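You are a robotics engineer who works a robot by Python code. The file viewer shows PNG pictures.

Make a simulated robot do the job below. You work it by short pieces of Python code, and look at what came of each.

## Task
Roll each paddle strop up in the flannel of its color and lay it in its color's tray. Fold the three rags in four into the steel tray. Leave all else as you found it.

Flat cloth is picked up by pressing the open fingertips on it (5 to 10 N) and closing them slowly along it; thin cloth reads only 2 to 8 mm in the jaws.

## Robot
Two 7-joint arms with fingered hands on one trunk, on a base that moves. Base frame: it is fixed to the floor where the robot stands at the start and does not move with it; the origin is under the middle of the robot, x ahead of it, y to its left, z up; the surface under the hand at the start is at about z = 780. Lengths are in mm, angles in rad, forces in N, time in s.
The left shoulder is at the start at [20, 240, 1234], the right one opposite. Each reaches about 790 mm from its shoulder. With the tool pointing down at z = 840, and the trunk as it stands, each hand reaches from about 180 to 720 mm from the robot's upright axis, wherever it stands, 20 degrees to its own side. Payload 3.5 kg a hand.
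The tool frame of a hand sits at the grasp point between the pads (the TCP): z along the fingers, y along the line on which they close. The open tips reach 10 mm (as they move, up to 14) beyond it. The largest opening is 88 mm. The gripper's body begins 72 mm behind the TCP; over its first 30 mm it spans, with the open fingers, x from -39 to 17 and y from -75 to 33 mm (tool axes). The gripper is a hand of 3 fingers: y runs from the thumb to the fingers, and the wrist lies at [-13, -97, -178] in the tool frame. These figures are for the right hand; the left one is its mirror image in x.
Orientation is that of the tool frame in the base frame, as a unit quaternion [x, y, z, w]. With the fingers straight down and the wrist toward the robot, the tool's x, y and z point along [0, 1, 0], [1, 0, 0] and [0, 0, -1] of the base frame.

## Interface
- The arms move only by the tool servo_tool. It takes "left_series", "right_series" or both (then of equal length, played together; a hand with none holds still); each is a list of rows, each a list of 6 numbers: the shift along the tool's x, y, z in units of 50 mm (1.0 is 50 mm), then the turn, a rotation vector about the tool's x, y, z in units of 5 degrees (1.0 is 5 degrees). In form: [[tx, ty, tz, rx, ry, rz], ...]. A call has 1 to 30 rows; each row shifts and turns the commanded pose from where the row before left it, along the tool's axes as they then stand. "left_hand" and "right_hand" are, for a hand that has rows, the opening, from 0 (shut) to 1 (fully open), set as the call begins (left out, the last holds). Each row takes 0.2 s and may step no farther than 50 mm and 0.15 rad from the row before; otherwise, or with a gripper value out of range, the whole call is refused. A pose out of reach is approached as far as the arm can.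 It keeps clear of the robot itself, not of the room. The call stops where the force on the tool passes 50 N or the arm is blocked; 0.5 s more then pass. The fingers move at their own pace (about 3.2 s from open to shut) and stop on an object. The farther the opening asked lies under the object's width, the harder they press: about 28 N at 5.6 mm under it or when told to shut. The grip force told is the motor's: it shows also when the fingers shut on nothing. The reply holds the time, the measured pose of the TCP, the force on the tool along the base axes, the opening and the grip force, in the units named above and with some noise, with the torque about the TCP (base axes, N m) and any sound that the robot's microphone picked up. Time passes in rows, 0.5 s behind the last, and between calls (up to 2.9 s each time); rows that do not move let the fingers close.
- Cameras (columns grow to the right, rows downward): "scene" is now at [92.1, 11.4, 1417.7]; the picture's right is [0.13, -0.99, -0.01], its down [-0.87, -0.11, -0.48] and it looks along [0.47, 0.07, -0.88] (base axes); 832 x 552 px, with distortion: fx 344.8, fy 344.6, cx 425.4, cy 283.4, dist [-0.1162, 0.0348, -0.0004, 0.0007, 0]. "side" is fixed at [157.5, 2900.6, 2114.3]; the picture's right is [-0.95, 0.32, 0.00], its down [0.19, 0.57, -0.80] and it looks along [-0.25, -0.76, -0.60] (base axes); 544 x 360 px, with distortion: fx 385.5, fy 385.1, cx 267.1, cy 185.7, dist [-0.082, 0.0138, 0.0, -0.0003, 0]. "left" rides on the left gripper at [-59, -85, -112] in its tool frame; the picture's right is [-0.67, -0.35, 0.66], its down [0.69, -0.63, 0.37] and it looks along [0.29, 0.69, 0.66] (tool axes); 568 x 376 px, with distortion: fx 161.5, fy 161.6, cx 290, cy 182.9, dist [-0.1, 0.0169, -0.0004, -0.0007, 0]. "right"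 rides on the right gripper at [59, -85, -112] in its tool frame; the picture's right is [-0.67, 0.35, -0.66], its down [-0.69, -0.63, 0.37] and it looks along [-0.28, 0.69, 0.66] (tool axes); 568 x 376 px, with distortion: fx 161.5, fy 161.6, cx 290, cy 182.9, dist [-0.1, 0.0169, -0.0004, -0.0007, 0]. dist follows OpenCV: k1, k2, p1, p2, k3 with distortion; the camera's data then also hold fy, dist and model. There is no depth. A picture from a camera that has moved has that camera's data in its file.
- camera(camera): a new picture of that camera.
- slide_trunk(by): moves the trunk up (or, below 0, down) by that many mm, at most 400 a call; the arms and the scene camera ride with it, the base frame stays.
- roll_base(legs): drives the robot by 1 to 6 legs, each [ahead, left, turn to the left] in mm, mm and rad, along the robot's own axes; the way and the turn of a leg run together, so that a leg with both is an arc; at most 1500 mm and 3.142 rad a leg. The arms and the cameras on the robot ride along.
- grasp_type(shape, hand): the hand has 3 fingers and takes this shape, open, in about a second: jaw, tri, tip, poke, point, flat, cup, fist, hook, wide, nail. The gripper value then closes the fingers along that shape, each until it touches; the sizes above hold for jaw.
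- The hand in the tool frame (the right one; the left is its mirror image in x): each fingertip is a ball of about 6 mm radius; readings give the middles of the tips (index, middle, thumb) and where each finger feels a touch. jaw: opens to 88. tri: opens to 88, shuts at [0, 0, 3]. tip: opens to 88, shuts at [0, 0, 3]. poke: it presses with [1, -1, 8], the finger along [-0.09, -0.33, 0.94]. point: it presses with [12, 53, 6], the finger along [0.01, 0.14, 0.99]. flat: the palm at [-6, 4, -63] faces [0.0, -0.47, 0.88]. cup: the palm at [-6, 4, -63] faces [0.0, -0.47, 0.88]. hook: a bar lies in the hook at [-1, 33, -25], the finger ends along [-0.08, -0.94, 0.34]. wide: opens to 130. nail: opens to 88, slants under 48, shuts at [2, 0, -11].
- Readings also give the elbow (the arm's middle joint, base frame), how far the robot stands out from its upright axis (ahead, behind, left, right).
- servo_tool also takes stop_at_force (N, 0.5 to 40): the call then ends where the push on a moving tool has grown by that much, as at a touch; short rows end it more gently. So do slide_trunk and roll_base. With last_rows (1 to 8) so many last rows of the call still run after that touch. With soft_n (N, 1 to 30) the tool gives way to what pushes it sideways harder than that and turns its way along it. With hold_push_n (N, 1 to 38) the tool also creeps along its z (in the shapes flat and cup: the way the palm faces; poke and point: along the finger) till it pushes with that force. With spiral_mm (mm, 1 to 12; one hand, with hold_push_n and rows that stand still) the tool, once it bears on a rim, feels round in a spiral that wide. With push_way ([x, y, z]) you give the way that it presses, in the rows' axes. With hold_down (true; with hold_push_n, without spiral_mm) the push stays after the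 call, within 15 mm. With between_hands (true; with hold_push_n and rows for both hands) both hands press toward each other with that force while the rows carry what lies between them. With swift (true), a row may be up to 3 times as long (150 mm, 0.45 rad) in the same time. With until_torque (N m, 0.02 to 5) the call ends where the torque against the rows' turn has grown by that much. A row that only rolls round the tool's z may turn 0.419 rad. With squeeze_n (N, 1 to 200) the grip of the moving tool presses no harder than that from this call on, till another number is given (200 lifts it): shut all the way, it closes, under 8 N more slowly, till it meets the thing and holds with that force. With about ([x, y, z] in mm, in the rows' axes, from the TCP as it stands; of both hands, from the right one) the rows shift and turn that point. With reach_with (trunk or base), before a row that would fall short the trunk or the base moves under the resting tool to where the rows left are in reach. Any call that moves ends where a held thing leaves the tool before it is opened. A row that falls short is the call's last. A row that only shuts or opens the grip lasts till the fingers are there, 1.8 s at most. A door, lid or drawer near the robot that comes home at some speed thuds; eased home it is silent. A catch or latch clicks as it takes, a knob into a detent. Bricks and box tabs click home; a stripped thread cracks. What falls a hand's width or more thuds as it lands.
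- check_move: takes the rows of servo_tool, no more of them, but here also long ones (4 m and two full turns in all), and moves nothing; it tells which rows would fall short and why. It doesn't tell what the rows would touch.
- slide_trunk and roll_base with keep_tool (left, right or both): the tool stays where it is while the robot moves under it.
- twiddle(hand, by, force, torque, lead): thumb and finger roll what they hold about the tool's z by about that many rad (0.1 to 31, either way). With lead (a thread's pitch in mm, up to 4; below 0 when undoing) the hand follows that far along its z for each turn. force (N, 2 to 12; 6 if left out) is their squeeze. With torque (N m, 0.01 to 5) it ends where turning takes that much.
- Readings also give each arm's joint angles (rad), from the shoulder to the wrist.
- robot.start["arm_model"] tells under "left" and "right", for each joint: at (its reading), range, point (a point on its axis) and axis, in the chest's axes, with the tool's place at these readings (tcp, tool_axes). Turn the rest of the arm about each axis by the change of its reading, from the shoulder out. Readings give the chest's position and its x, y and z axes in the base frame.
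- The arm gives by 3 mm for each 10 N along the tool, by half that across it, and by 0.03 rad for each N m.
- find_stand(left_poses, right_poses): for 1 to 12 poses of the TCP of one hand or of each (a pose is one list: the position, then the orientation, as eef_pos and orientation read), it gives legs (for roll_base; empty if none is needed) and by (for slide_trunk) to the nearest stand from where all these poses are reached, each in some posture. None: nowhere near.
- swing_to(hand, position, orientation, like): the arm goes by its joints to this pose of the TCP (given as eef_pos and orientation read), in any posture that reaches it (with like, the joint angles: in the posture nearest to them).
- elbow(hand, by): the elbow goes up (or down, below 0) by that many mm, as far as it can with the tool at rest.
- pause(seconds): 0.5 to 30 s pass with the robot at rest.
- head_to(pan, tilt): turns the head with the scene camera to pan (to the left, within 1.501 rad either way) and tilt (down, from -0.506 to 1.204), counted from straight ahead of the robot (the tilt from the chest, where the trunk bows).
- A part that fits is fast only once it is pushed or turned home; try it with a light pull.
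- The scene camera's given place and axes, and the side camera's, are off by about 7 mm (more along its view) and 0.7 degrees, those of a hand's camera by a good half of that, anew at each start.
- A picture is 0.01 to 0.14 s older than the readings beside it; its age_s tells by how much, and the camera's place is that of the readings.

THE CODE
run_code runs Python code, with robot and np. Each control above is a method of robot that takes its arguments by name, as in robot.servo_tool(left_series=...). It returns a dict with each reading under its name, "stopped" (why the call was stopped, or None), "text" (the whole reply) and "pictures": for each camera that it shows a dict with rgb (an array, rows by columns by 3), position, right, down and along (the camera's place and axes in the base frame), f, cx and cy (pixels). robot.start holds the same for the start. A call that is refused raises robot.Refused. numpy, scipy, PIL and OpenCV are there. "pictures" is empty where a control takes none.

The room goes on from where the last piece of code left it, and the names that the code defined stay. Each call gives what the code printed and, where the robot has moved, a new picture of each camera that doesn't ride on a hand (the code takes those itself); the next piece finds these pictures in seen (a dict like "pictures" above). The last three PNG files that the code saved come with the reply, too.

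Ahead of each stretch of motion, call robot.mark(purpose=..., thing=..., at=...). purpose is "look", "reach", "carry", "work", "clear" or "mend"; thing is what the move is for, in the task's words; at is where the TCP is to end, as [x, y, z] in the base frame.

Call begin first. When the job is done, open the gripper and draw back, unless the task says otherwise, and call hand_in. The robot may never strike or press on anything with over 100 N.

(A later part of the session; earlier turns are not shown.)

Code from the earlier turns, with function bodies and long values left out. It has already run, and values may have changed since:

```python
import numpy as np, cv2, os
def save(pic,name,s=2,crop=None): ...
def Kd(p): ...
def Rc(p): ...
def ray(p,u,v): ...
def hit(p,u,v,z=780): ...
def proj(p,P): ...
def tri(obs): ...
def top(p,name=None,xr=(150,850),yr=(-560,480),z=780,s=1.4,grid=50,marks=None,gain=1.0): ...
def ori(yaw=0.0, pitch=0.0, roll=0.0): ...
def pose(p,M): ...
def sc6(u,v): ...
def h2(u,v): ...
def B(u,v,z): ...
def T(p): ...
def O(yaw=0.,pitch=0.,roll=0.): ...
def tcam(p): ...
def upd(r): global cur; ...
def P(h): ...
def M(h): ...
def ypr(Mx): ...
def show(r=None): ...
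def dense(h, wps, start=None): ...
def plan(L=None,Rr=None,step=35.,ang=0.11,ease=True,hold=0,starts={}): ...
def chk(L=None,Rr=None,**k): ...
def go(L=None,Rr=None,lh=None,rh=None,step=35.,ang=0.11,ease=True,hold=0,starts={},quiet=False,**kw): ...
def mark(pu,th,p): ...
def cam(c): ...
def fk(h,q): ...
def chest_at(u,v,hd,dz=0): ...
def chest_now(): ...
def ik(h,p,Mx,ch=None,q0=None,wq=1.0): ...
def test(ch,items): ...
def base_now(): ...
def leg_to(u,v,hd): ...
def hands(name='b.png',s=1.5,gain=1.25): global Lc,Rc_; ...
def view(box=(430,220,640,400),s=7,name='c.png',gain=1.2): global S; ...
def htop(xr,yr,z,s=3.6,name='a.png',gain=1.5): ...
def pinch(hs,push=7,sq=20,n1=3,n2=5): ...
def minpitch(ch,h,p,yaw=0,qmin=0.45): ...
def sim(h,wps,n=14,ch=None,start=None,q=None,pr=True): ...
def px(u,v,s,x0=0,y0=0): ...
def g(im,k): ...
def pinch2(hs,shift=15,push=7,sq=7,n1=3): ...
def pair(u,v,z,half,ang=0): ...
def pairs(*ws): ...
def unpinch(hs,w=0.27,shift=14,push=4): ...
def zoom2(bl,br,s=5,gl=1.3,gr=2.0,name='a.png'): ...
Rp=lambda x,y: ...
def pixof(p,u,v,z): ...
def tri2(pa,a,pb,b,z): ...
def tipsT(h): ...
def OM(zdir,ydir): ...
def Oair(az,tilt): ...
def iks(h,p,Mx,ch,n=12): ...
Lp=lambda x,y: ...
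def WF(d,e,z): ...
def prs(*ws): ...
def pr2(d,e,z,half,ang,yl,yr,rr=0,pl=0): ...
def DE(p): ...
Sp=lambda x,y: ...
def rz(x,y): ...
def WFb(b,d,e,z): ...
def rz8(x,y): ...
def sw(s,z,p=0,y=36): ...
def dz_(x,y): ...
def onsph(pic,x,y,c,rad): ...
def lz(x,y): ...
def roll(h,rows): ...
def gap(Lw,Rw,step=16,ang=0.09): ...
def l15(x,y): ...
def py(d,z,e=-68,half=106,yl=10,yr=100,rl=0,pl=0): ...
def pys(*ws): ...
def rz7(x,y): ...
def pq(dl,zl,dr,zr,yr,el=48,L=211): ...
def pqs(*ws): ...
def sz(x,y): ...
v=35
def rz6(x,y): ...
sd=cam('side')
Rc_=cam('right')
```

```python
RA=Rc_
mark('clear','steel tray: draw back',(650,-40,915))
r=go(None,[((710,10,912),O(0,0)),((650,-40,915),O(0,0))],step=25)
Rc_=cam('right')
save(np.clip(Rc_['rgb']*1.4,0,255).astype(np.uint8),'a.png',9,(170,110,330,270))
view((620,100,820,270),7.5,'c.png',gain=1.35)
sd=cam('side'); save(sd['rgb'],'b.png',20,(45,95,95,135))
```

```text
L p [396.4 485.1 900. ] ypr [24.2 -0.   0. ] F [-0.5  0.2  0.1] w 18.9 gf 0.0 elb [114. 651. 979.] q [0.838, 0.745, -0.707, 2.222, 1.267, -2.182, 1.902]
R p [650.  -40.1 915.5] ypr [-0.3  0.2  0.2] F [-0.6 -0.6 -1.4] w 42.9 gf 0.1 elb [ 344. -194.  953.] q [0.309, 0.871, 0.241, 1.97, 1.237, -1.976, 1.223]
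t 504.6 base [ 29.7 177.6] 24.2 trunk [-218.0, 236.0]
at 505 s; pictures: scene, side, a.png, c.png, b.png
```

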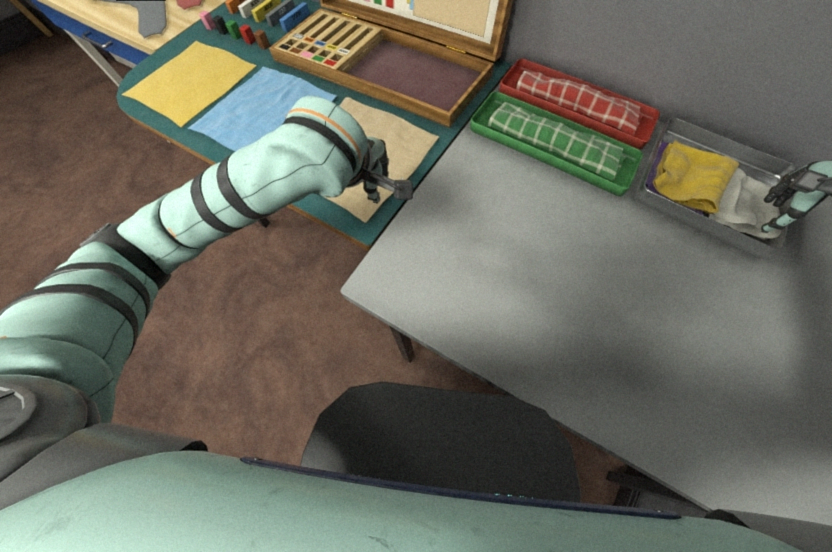

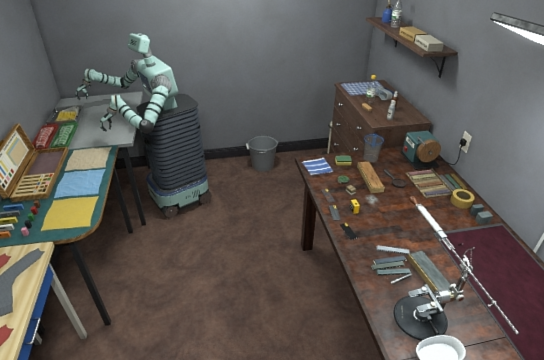

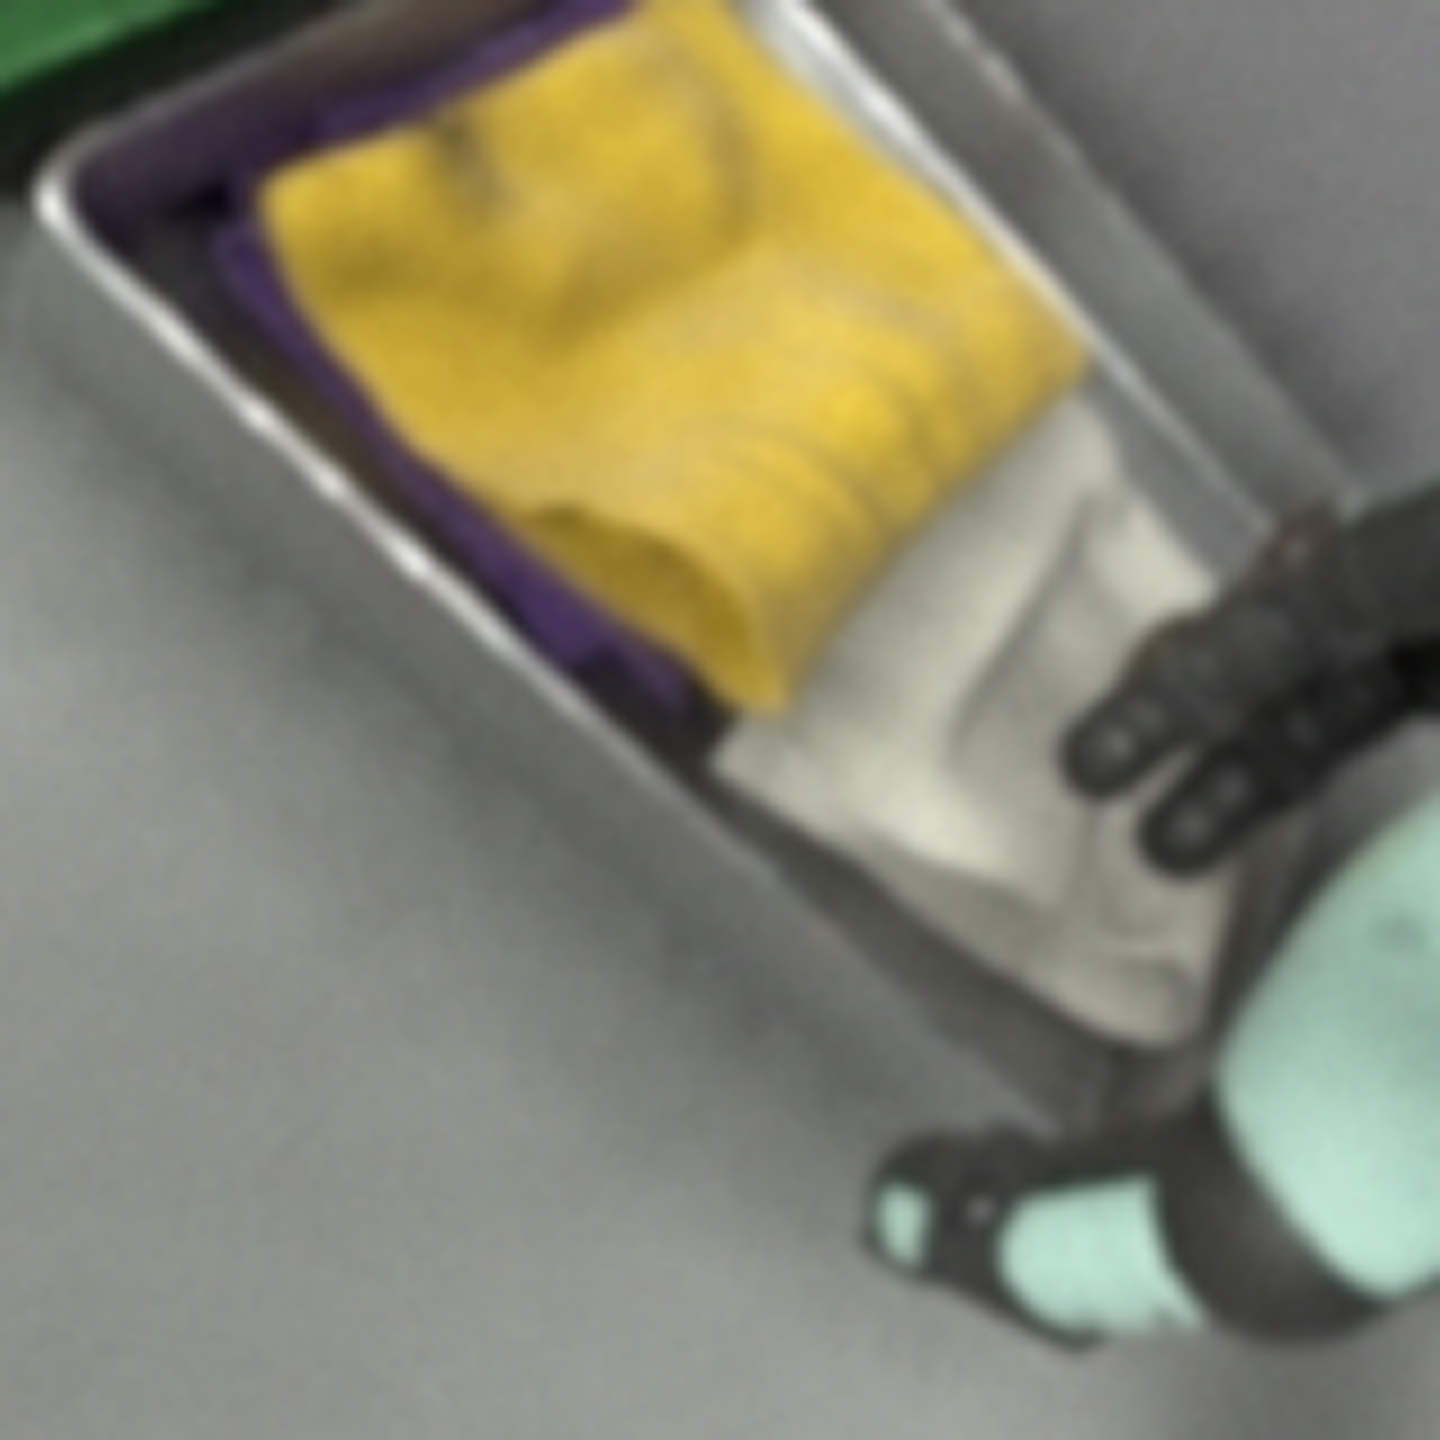

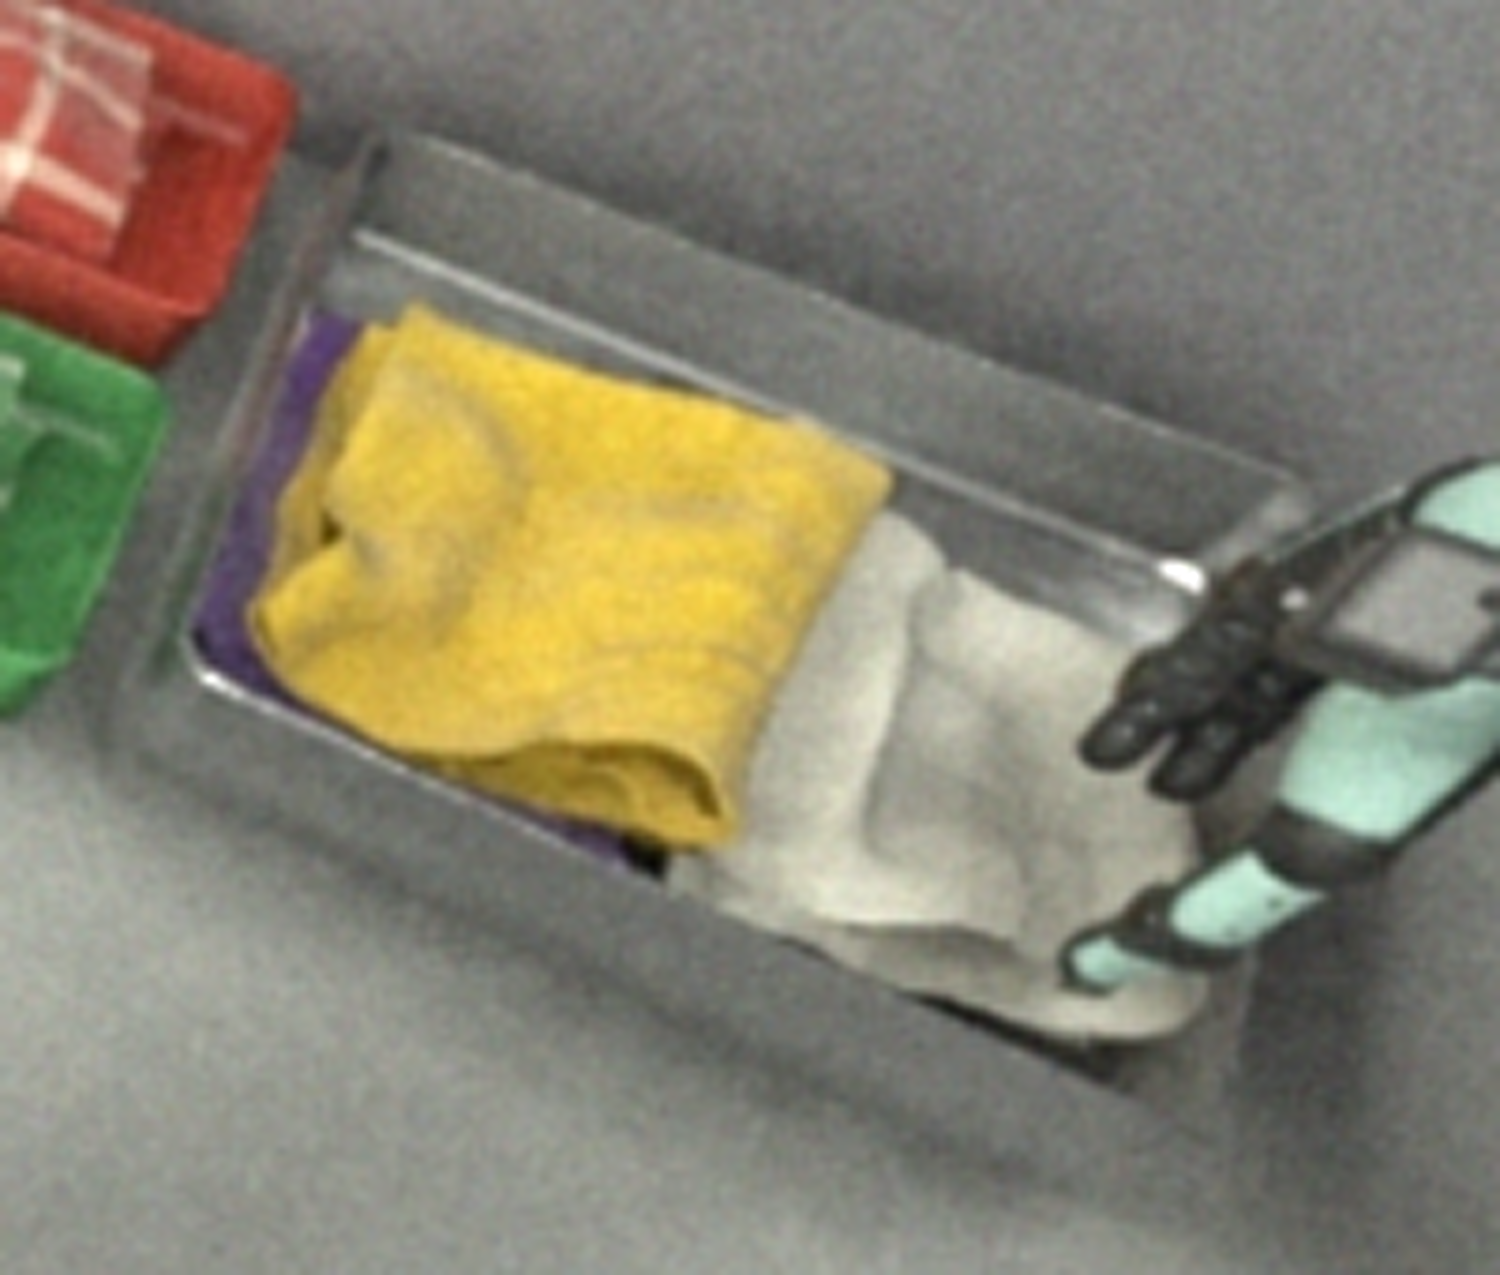

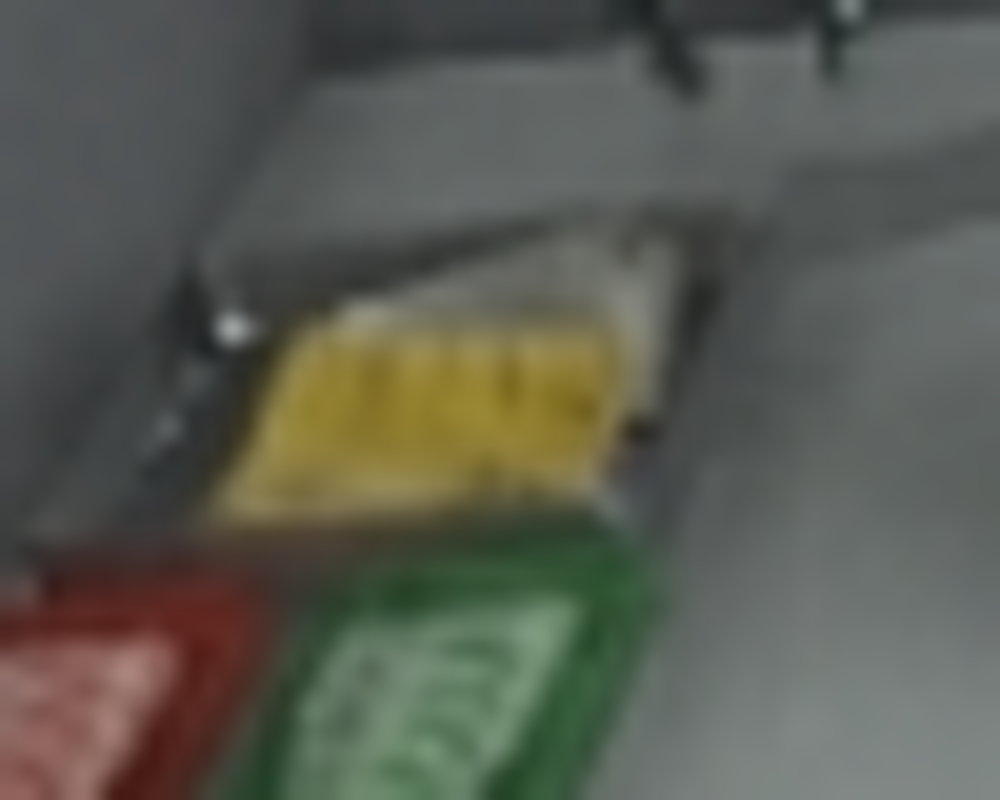

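```python
from PIL import Image
r=robot.camera(camera='scene')
Image.fromarray(r['pictures']['scene']['rgb']).resize((1664,1104),Image.LANCZOS).save('final_scene.png')
r2=robot.camera(camera='side')
Image.fromarray(r2['pictures']['side']['rgb']).resize((1632,1080),Image.LANCZOS).save('final_side.png')
print(r['text'][:1500])
print(P('right'),P('left'))
```

```text
taken
[650.  -40.1 915.5] [396.4 485.1 900. ]
at 505 s; pictures: final_scene.png, final_side.png
```

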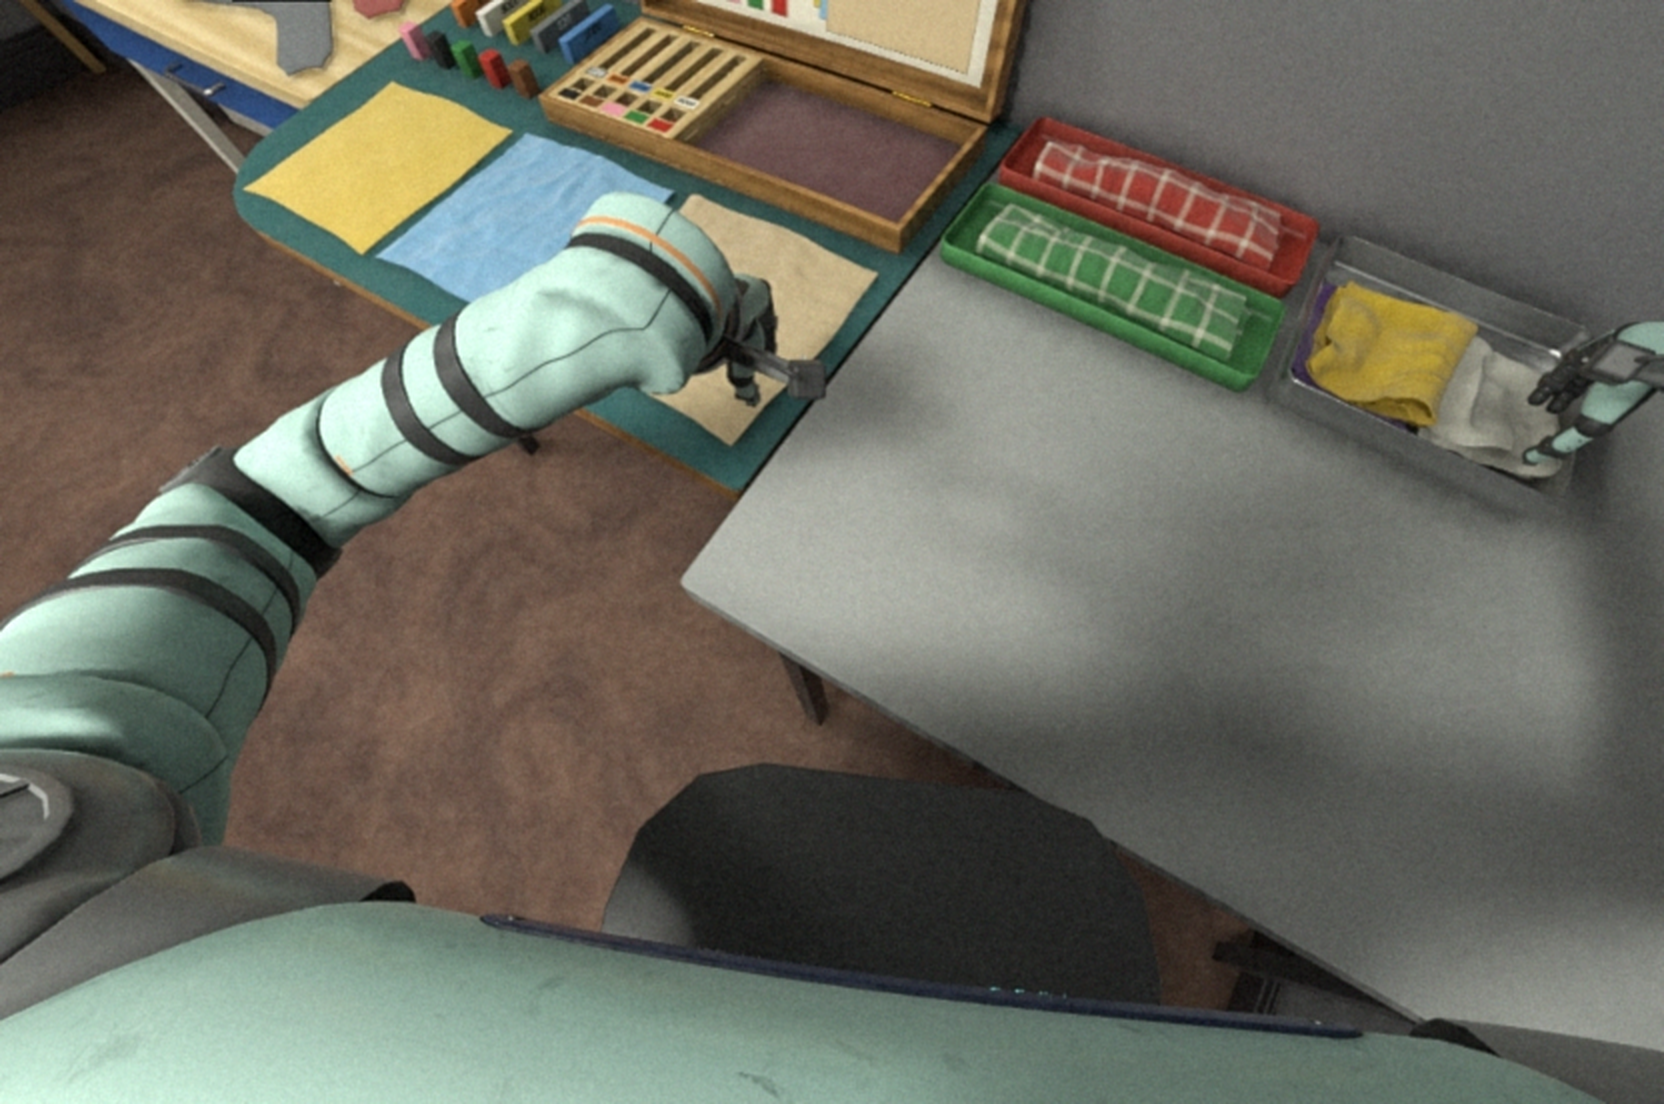

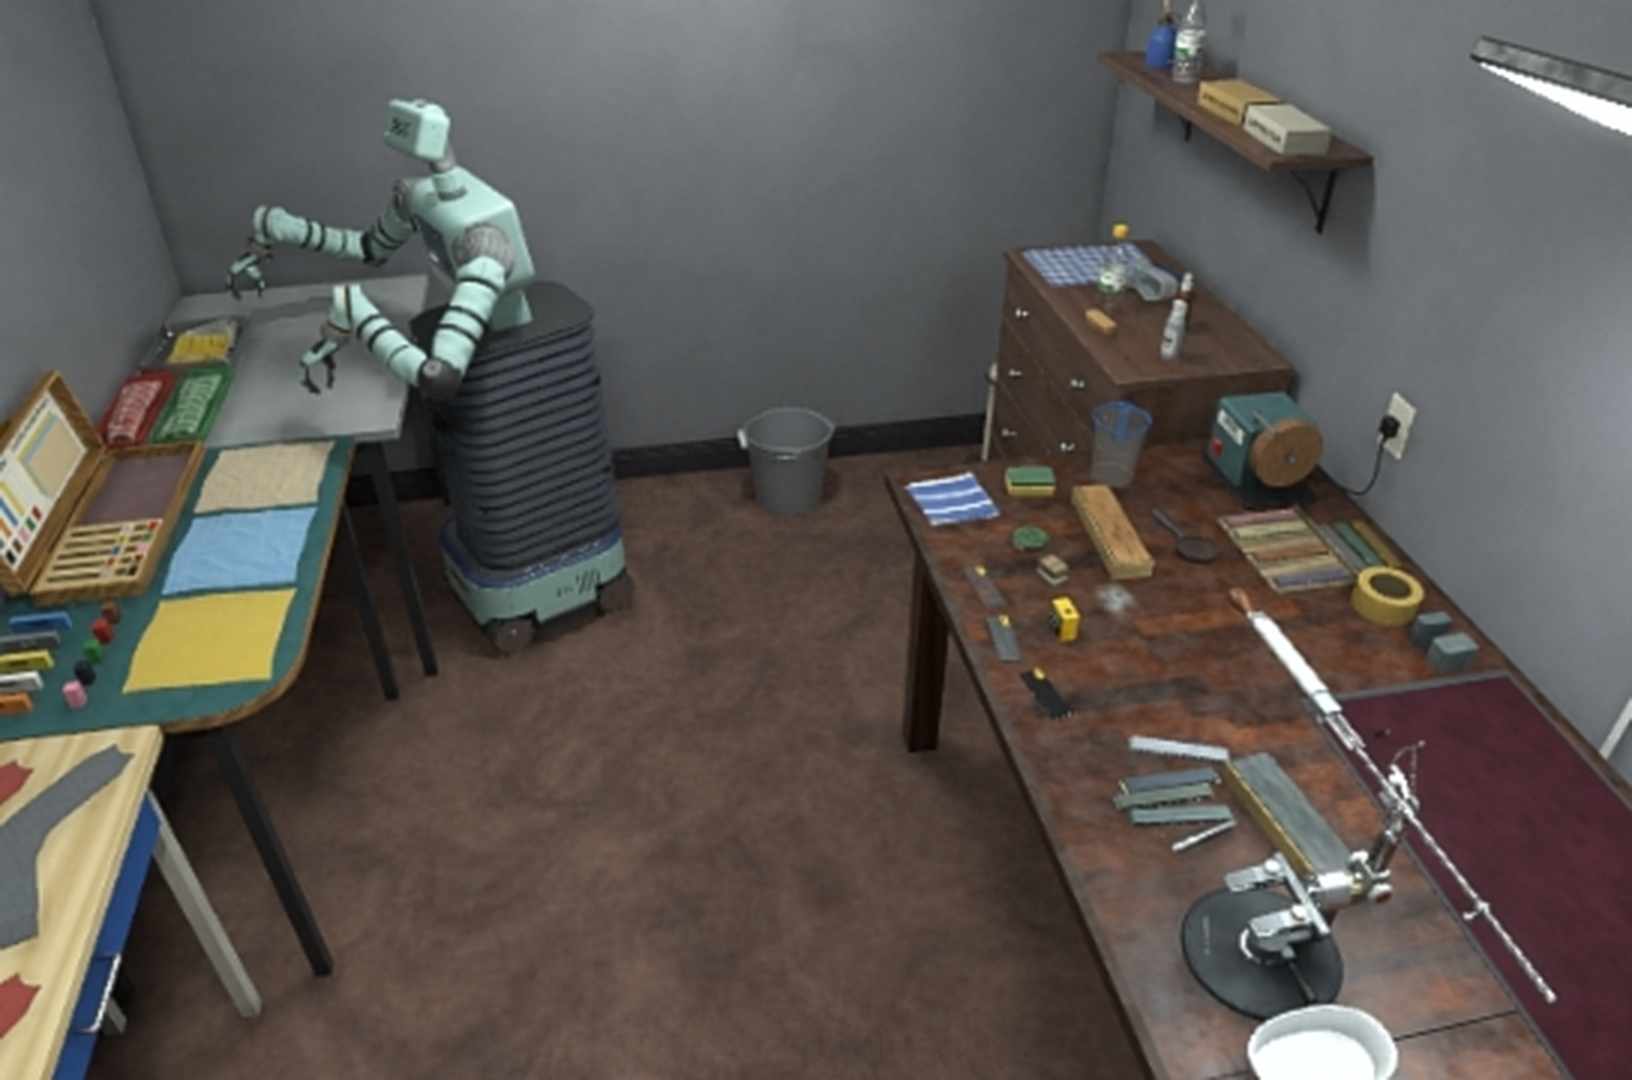

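```python
mark('clear','hands clear',(590,-20,950))
r=go(None,[((590,-20,950),O(0))],rh=1.0)
print(P('right'),P('left'))
try:
    print(r['text'][:1500])
except Exception as e:
    print(r)
```

```text
L p [396.3 485.1 899.9] ypr [24.2 -0.   0. ] F [-0.5 -0.1  0.1] w 18.9 gf 0.0 elb [114. 651. 978.] q [0.838, 0.745, -0.707, 2.222, 1.267, -2.182, 1.902]
R p [589.6 -19.7 949.1] ypr [ 0.3 -0.2 -0.2] F [ 0.3 -3.6 -1.1] w 81.9 gf 0.0 elb [ 337. -218.  973.] q [0.25, 0.967, 0.248, 2.229, 1.468, -2.201, 1.545]
t 505.9 base [ 29.7 177.6] 24.2 trunk [-218.0, 236.0]
[589.6 -19.7 949.1] [396.3 485.1 899.9]
t: 505.9
left_eef_pos: [457.0, 428.4, 899.9]
left_orientation: [0.598, 0.802, 0.0, 0.0]
left_ft_force: [-0.5, 0.0, 0.1]
left_moment: [-0.29, -0.01, 0.12]
left_grip_width: 18.9
left_grip_force: 0.0
left_shape: jaw
left_fingertips: [[-5.1, 15.0, 2.7], [9.1, 14.8, 3.4], [0.3, -16.4, 2.3]]
left_joint angles: [0.838, 0.745, -0.707, 2.222, 1.267, -2.182, 1.902]
left_elbow: [199.0, 630.0, 978.0]
right_eef_pos: [581.8, -97.5, 949.1]
right_orientation: [0.751, 0.661, -0.002, 0.0]
right_ft_force: [-0.2, -3.6, -1.1]
right_moment: [0.49, -0.23, 0.26]
right_grip_width: 81.9
right_grip_force: 0.0
right_shape: jaw
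right_fingertips: [[4.9, 47.4, 2.1], [-9.8, 50.9, 4.6], [0.3, -50.7, 0.4]]
right_joint angles: [0.25, 0.967, 0.248, 2.229, 1.468, -2.201, 1.545]
right_elbow: [305.0, -261.0, 973.0]
right joints allow a turn about the tool's z of: [0.698, -2.269]
trunk travel left (down, up): [-218.0, 236.0]
robot x, y, heading: [52.9, 172.1, 0.289]
stands out: [510.0, 260.0, 470.0, 560.0]
chest position: [68.8, 177.1, 1140.6]
chest axes: [[0.9482, 0.2798, -0.1508], [-0.2829, 0.9592, 0.0007], [0.1448, 0.042, 0.9886]]
head pan, tilt: [0.131, 1.012]
at 506 s; pictures: scene, side
```

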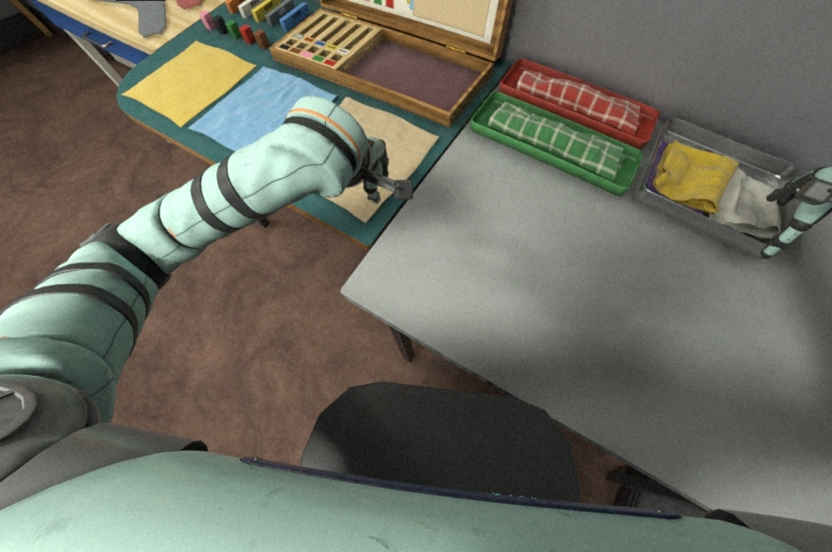

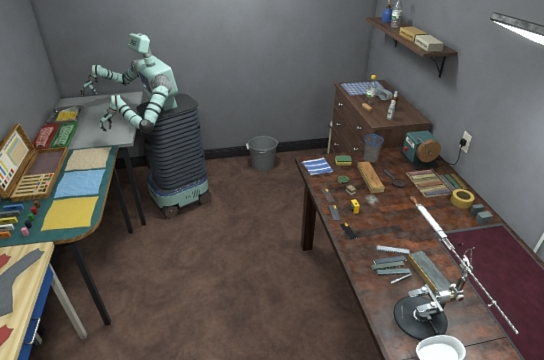

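```python
mark('clear','hands clear',(396,485,930))
r=go([((396,485,930),O(24.2))],None,lh=1.0)
print(P('left'))
```

```text
L p [395.7 484.3 930.7] ypr [24.2 -0.   0. ] F [-0.6 -0.9  0.2] w 50.2 gf 0.0 elb [127. 657. 998.] q [0.915, 0.766, -0.682, 2.248, 1.415, -2.279, 1.991]
R p [589.6 -19.8 949.5] ypr [ 0.3 -0.3 -0.2] F [-1.  -3.  -1.2] w 81.9 gf 0.1 elb [ 337. -218.  974.] q [0.251, 0.967, 0.248, 2.229, 1.471, -2.201, 1.545]
t 506.8 base [ 29.7 177.6] 24.2 trunk [-218.0, 236.0]
[395.7 484.3 930.7]
at 507 s; pictures: scene, side
```

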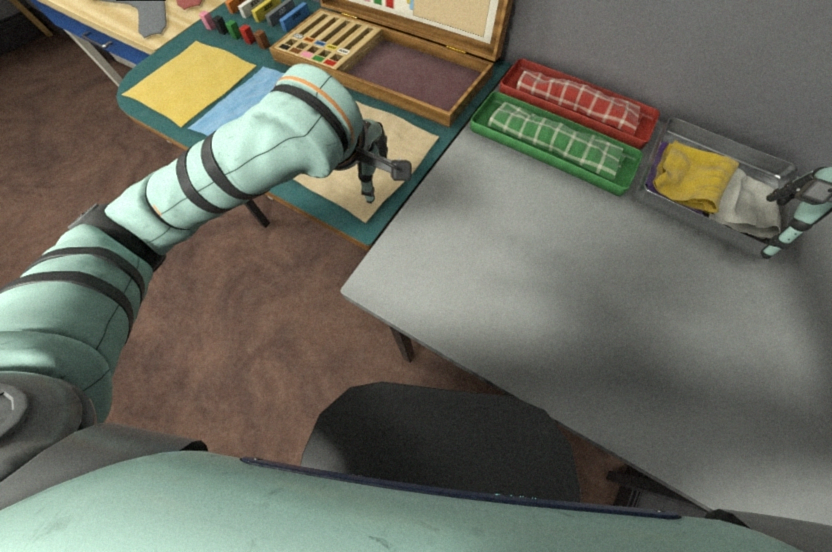

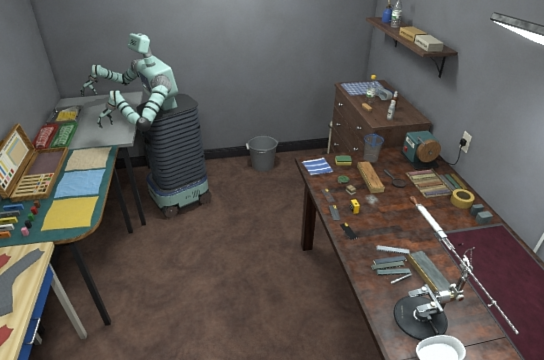

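Request:
hand_in()

```text
Handed in.
```

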